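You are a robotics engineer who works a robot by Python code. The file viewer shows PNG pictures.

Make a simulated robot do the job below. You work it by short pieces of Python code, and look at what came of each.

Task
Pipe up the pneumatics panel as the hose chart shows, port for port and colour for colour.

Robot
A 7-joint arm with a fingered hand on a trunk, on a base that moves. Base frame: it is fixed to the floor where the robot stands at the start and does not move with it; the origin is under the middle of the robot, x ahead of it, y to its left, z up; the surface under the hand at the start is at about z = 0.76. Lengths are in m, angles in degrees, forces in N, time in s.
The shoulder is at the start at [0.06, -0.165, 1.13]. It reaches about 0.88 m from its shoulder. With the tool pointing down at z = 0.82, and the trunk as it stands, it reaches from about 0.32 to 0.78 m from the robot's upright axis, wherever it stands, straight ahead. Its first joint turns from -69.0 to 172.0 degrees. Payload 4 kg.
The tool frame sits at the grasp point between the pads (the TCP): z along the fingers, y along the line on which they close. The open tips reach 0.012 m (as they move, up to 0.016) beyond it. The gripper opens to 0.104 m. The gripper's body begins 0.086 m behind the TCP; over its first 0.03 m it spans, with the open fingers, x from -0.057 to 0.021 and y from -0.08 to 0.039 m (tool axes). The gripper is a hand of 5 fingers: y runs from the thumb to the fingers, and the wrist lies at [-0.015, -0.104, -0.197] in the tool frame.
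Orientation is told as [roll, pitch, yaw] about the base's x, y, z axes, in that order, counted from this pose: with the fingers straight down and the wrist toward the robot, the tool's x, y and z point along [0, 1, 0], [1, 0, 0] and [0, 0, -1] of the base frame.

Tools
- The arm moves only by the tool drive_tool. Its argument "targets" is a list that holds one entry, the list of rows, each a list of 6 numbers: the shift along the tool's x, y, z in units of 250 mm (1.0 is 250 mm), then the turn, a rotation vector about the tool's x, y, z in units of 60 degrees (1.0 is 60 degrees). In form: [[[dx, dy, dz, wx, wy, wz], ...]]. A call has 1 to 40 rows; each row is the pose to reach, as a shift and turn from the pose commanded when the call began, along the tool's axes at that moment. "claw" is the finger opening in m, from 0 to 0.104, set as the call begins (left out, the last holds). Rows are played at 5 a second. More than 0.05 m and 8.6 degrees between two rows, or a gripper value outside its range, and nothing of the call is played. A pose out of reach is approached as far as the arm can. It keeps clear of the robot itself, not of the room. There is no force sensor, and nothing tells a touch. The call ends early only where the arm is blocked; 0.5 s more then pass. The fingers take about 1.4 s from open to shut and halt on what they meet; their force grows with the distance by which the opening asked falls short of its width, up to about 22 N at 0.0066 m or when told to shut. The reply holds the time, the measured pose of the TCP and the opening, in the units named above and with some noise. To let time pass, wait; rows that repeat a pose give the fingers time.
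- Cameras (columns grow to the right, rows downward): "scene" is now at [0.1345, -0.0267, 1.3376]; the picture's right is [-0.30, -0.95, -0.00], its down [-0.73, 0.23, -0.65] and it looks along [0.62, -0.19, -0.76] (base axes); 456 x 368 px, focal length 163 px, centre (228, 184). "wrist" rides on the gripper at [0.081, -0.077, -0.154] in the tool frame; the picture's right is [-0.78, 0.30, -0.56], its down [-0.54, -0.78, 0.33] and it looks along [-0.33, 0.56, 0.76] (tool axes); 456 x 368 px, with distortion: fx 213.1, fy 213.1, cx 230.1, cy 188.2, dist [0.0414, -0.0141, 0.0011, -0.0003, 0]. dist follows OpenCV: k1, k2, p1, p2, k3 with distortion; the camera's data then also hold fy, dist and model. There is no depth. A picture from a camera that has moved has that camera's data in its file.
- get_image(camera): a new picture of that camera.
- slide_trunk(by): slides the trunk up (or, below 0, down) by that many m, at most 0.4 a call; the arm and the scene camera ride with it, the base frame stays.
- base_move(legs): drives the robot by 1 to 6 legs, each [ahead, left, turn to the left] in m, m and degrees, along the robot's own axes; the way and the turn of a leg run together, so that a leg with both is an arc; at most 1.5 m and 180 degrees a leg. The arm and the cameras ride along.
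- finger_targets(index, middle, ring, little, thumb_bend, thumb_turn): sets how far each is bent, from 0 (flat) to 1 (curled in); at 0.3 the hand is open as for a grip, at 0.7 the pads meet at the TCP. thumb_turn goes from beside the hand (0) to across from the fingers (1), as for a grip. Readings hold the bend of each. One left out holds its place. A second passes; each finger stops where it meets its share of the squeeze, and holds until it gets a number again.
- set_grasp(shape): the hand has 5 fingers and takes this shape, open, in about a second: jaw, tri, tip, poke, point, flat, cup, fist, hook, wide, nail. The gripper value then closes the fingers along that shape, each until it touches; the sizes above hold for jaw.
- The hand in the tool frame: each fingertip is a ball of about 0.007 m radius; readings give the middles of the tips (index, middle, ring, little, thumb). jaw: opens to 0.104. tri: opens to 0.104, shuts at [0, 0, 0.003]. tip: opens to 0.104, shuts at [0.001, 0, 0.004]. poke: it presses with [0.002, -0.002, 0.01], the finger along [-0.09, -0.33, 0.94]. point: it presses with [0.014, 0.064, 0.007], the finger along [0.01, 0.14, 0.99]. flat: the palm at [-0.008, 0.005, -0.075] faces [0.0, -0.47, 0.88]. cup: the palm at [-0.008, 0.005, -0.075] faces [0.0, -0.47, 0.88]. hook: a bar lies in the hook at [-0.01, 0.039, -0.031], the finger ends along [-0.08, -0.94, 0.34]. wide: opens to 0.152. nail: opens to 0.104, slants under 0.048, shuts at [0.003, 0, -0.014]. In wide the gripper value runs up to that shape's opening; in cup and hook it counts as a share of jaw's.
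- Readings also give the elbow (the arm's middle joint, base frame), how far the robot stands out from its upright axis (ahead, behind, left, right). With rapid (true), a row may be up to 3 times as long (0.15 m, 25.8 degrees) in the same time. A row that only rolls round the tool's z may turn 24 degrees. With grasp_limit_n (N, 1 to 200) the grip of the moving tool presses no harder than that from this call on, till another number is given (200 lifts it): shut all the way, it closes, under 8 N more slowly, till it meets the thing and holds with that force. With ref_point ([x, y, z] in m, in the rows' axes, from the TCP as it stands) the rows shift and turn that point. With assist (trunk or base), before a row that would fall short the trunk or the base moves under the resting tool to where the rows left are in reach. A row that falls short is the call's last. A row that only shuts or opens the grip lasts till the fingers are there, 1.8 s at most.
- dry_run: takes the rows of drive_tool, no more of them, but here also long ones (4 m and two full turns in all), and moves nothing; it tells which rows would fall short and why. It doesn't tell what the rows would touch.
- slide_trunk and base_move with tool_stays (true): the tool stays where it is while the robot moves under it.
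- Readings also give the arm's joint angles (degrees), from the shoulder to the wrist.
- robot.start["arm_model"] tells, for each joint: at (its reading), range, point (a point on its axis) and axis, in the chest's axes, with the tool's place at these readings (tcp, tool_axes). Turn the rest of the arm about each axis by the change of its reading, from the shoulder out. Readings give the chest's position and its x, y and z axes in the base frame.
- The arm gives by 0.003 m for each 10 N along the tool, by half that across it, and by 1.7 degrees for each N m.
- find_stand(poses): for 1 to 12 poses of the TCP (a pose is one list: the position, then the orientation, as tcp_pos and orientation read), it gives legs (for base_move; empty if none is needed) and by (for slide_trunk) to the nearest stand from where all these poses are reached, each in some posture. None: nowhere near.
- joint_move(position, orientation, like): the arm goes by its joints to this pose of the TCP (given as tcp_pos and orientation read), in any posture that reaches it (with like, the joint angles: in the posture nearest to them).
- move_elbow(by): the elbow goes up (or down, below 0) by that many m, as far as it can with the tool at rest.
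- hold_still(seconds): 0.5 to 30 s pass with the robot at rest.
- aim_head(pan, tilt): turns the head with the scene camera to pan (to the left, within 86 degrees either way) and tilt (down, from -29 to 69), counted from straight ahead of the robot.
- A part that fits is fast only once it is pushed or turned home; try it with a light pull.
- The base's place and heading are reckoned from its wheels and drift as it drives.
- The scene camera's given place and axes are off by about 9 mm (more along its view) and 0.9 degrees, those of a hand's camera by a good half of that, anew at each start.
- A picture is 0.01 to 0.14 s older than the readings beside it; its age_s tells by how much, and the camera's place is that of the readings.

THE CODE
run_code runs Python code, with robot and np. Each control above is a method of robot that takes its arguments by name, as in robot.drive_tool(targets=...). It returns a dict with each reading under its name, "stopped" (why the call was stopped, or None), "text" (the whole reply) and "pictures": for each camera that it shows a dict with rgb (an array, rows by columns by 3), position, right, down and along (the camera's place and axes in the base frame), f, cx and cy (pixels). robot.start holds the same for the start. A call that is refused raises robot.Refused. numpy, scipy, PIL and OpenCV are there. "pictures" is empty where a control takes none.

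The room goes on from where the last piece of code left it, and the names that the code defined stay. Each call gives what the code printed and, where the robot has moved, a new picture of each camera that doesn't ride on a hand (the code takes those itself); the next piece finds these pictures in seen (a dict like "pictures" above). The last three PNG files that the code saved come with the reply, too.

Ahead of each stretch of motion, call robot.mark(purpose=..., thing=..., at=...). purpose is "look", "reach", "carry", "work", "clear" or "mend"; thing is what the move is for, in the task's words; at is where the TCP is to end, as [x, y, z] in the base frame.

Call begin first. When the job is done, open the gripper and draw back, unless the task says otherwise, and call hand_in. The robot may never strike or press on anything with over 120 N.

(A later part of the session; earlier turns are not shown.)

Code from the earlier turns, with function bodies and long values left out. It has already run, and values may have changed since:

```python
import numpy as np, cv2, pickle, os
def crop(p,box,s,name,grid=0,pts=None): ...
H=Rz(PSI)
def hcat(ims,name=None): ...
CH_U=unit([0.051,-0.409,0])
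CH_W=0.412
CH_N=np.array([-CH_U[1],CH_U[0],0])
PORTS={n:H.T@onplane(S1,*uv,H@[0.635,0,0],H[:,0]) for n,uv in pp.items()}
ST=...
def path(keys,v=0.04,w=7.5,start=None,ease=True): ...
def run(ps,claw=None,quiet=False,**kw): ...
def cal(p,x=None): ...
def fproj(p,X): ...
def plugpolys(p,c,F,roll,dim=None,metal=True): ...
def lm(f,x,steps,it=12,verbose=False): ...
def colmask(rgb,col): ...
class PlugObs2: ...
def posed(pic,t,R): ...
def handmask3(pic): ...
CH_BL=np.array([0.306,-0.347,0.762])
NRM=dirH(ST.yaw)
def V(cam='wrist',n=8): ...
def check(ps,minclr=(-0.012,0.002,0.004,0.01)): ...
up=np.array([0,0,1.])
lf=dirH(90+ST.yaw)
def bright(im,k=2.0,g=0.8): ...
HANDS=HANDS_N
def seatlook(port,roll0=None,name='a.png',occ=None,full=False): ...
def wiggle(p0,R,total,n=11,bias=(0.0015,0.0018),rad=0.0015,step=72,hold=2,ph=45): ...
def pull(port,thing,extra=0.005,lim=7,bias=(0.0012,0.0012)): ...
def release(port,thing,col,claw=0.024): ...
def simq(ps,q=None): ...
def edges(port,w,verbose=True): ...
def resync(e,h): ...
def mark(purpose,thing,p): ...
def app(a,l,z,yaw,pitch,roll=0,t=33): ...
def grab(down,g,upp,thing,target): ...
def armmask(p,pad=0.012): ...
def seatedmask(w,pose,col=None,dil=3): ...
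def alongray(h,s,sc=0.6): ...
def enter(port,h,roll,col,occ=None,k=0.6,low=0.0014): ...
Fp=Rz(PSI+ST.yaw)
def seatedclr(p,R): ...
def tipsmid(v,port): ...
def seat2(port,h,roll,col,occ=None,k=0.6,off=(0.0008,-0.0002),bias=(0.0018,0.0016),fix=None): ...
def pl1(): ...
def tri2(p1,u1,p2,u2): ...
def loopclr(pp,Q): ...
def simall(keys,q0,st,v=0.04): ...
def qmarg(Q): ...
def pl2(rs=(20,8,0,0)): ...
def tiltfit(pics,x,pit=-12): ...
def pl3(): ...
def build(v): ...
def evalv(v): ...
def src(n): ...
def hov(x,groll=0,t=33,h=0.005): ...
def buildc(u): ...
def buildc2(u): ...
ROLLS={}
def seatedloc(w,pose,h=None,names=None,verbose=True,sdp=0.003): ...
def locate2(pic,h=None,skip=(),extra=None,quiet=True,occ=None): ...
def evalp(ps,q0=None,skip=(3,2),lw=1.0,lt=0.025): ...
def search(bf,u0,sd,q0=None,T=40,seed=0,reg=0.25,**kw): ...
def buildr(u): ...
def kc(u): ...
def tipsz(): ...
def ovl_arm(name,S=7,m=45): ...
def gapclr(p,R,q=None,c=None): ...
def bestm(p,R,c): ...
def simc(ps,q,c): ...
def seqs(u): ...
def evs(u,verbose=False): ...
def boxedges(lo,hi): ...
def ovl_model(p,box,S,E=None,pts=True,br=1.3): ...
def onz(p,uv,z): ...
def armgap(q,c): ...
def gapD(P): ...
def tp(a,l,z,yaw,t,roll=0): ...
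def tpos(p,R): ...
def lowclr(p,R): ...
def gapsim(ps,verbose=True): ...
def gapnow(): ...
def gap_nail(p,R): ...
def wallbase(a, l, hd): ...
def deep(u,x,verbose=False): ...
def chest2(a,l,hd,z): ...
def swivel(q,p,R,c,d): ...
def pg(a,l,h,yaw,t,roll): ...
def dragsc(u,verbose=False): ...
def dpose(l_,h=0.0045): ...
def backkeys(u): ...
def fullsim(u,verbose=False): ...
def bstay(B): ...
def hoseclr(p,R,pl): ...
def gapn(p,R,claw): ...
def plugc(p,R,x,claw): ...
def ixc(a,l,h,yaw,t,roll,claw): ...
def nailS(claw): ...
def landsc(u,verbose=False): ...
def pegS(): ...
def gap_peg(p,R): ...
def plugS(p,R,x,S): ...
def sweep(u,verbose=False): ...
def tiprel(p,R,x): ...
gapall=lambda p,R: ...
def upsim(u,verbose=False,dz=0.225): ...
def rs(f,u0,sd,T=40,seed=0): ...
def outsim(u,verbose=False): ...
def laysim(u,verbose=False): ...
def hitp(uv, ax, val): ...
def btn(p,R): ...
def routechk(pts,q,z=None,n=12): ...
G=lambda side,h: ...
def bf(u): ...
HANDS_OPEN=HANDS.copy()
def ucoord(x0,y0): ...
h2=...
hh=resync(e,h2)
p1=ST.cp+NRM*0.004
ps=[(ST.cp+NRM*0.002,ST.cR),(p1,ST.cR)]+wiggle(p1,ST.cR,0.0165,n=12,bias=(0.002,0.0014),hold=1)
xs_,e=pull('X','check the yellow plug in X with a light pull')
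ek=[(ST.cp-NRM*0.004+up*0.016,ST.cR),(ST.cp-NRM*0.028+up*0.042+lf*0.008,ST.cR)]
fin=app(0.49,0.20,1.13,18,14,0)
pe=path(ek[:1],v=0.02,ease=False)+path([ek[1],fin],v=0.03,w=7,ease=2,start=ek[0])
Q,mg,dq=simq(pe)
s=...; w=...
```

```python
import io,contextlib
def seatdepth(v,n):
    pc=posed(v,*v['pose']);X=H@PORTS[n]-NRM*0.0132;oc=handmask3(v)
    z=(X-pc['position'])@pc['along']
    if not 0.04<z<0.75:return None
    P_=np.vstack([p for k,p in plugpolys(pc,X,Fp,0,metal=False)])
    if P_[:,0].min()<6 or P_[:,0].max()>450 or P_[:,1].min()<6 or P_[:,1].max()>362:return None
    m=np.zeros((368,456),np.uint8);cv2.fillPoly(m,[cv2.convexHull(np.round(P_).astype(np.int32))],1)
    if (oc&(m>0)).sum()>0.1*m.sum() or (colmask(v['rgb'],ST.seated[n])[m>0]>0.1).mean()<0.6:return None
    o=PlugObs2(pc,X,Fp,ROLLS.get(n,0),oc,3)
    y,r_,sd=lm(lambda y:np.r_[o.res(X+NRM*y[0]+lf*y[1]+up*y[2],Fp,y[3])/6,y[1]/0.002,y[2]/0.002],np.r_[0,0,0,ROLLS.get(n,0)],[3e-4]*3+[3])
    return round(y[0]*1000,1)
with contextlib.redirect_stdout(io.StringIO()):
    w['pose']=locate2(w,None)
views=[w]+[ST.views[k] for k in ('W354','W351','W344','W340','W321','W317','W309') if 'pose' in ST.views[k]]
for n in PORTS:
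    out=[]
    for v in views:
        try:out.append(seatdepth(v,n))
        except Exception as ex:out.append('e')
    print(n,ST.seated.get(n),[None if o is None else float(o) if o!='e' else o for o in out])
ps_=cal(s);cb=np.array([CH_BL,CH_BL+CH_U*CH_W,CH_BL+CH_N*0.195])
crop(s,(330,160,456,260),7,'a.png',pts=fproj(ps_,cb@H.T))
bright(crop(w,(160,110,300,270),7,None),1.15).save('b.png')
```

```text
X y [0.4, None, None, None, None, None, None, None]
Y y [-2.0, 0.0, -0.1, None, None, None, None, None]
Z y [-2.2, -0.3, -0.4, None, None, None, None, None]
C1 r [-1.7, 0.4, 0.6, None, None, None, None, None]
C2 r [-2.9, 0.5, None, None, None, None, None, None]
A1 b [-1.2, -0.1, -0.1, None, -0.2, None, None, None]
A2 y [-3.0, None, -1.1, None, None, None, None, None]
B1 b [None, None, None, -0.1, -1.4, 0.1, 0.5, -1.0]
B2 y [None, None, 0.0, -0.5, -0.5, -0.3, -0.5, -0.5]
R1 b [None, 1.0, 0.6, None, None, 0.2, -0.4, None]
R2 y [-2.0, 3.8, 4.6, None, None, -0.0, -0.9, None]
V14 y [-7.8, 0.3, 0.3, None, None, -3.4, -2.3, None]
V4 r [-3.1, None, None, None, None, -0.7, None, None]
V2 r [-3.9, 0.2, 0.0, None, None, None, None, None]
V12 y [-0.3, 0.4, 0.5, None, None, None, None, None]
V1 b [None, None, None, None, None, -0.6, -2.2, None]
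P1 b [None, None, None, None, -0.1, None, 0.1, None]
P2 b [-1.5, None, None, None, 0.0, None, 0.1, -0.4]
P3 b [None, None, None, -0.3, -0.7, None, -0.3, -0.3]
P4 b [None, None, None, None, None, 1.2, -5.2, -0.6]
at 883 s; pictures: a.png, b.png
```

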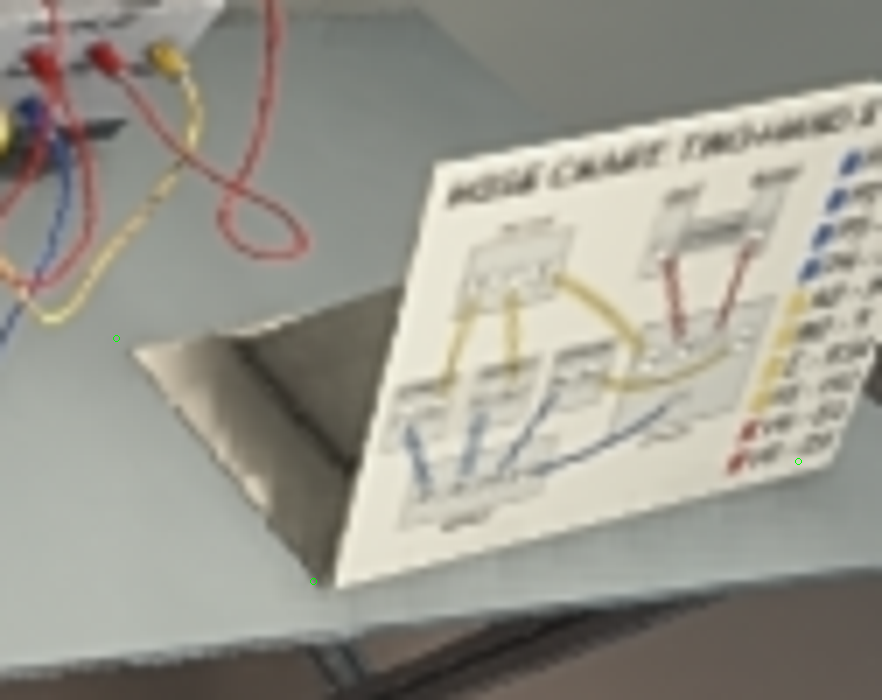

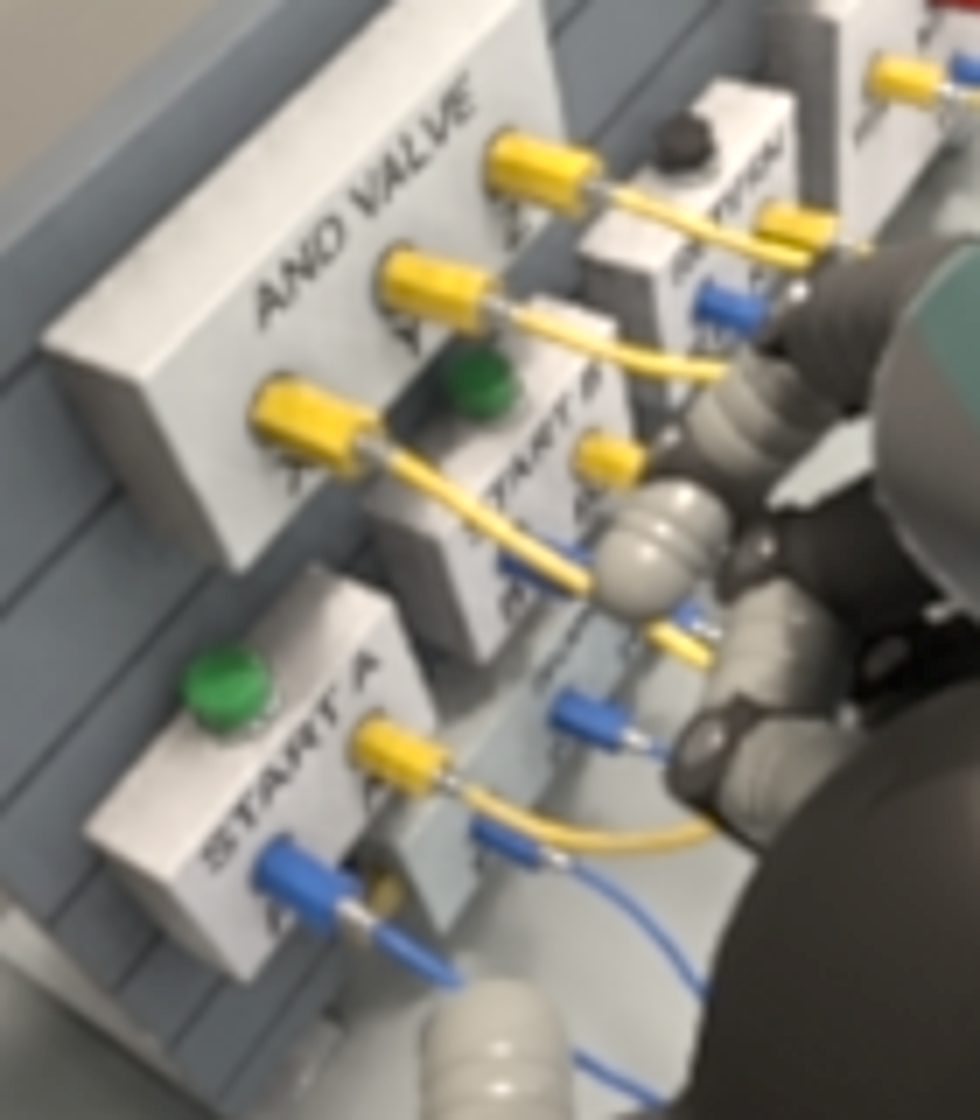

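```python
ims=[]
for k in ('W351','W352','W354','W355','W356'):
    v=ST.views[k]
    if 'pose' not in v:continue
    for n in ('A1','A2','B2'):
        try:edges(n,v)
        except Exception as ex:print(n,ex)
for k in ('W351','W354'):
    v=ST.views[k];ims.append(bright(crop(v,(170,245,240,330),9,None),1.9))
hcat(ims,'a.png')
v=ST.views['W349'];bright(crop(v,(120,110,260,200),8,None),1.2).save('b.png')
print({k:np.round(PORTS[k],4).tolist() for k in ('A1','A2','B1','B2')})
```

```text
A1 W351 front, rear (chroma), front (luma) (np.float64(-1.0), np.float64(-26.1), np.float64(-0.7))
A2 W351 front, rear (chroma), front (luma) (np.float64(-1.5), np.float64(-25.8), np.float64(-0.7))
B2 W351 front, rear (chroma), front (luma) (np.float64(-1.0), np.float64(-25.9), np.float64(0.5))
A1 W352 front, rear (chroma), front (luma) (np.float64(-1.4), np.float64(-25.9), np.float64(-0.9))
A2 W352 front, rear (chroma), front (luma) (np.float64(-1.5), np.float64(-25.7), np.float64(-0.6))
B2 W352 front, rear (chroma), front (luma) (np.float64(-0.5), np.float64(-25.7), np.float64(1.2))
A1 W354 front, rear (chroma), front (luma) (np.float64(-1.1), np.float64(-25.7), np.float64(-0.6))
A2 W354 front, rear (chroma), front (luma) (np.float64(-1.6), np.float64(-25.8), np.float64(-0.7))
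B2 W354 front, rear (chroma), front (luma) (np.float64(-0.6), np.float64(-23.6), np.float64(0.7))
A1 W355 front, rear (chroma), front (luma) (np.float64(-1.3), np.float64(-25.8), np.float64(-0.8))
A2 W355 front, rear (chroma), front (luma) (np.float64(-1.8), np.float64(-26.0), np.float64(-0.9))
B2 W355 front, rear (chroma), front (luma) (np.float64(-0.9), np.float64(-23.2), np.float64(0.4))
A1 W356 front, rear (chroma), front (luma) (np.float64(-1.7), np.float64(-25.9), np.float64(-0.2))
A2 W356 front, rear (chroma), front (luma) (np.float64(-1.9), np.float64(-26.0), np.float64(0.8))
B2 W356 front, rear (chroma), front (luma) (np.float64(-0.9), np.float64(-25.9), np.float64(0.7))
{'A1': [0.6381, 0.1824, 0.9284], 'A2': [0.6389, 0.1385, 0.9284], 'B1': [0.64, 0.0625, 0.9284], 'B2': [0.6408, 0.0186, 0.9284]}
at 883 s; pictures: a.png, b.png
```

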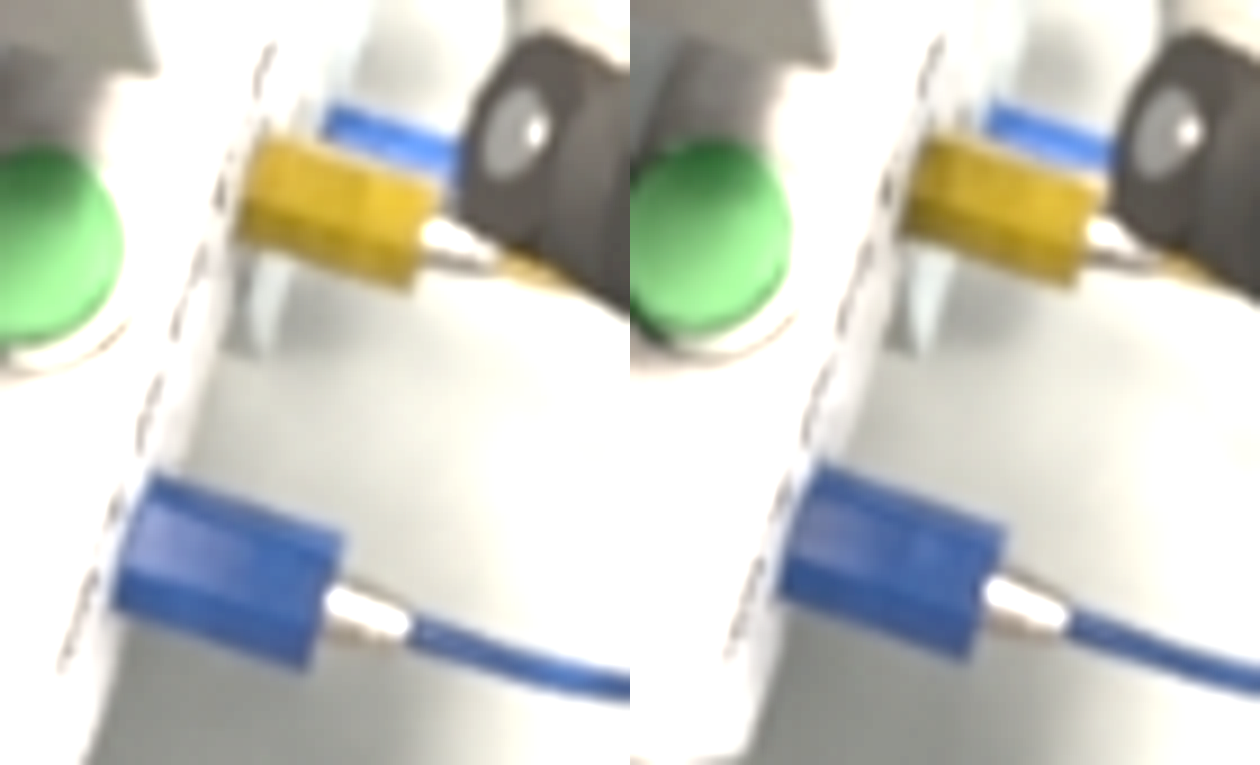

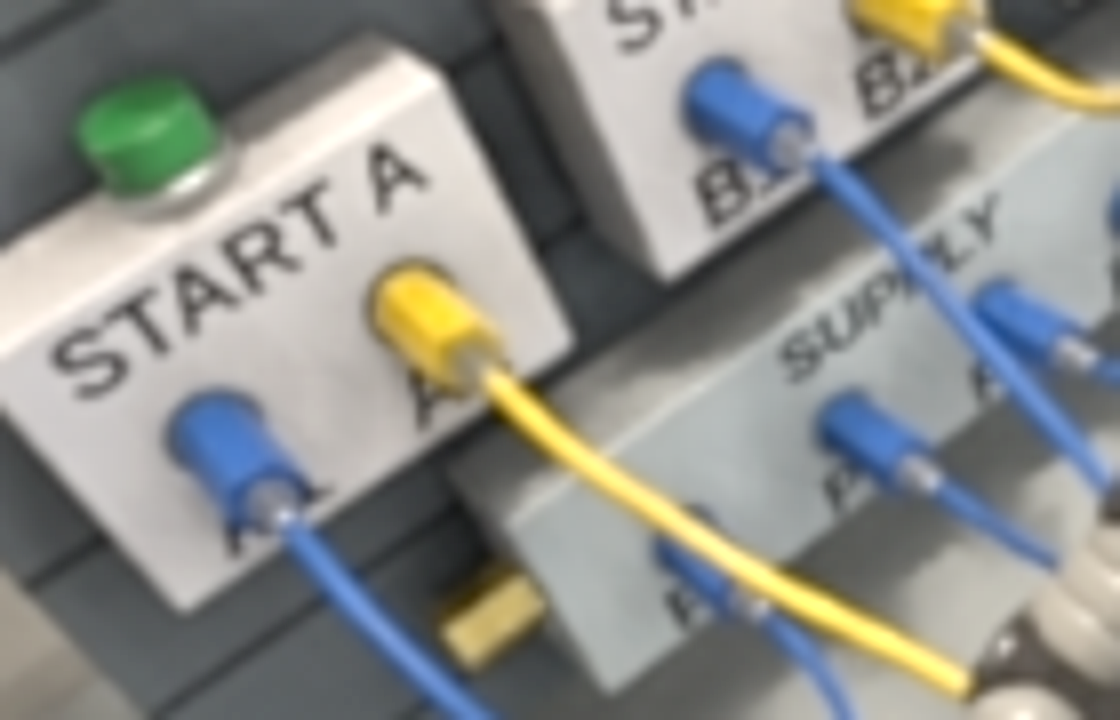

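Request:
hand_in()

```text
Handed in.
```

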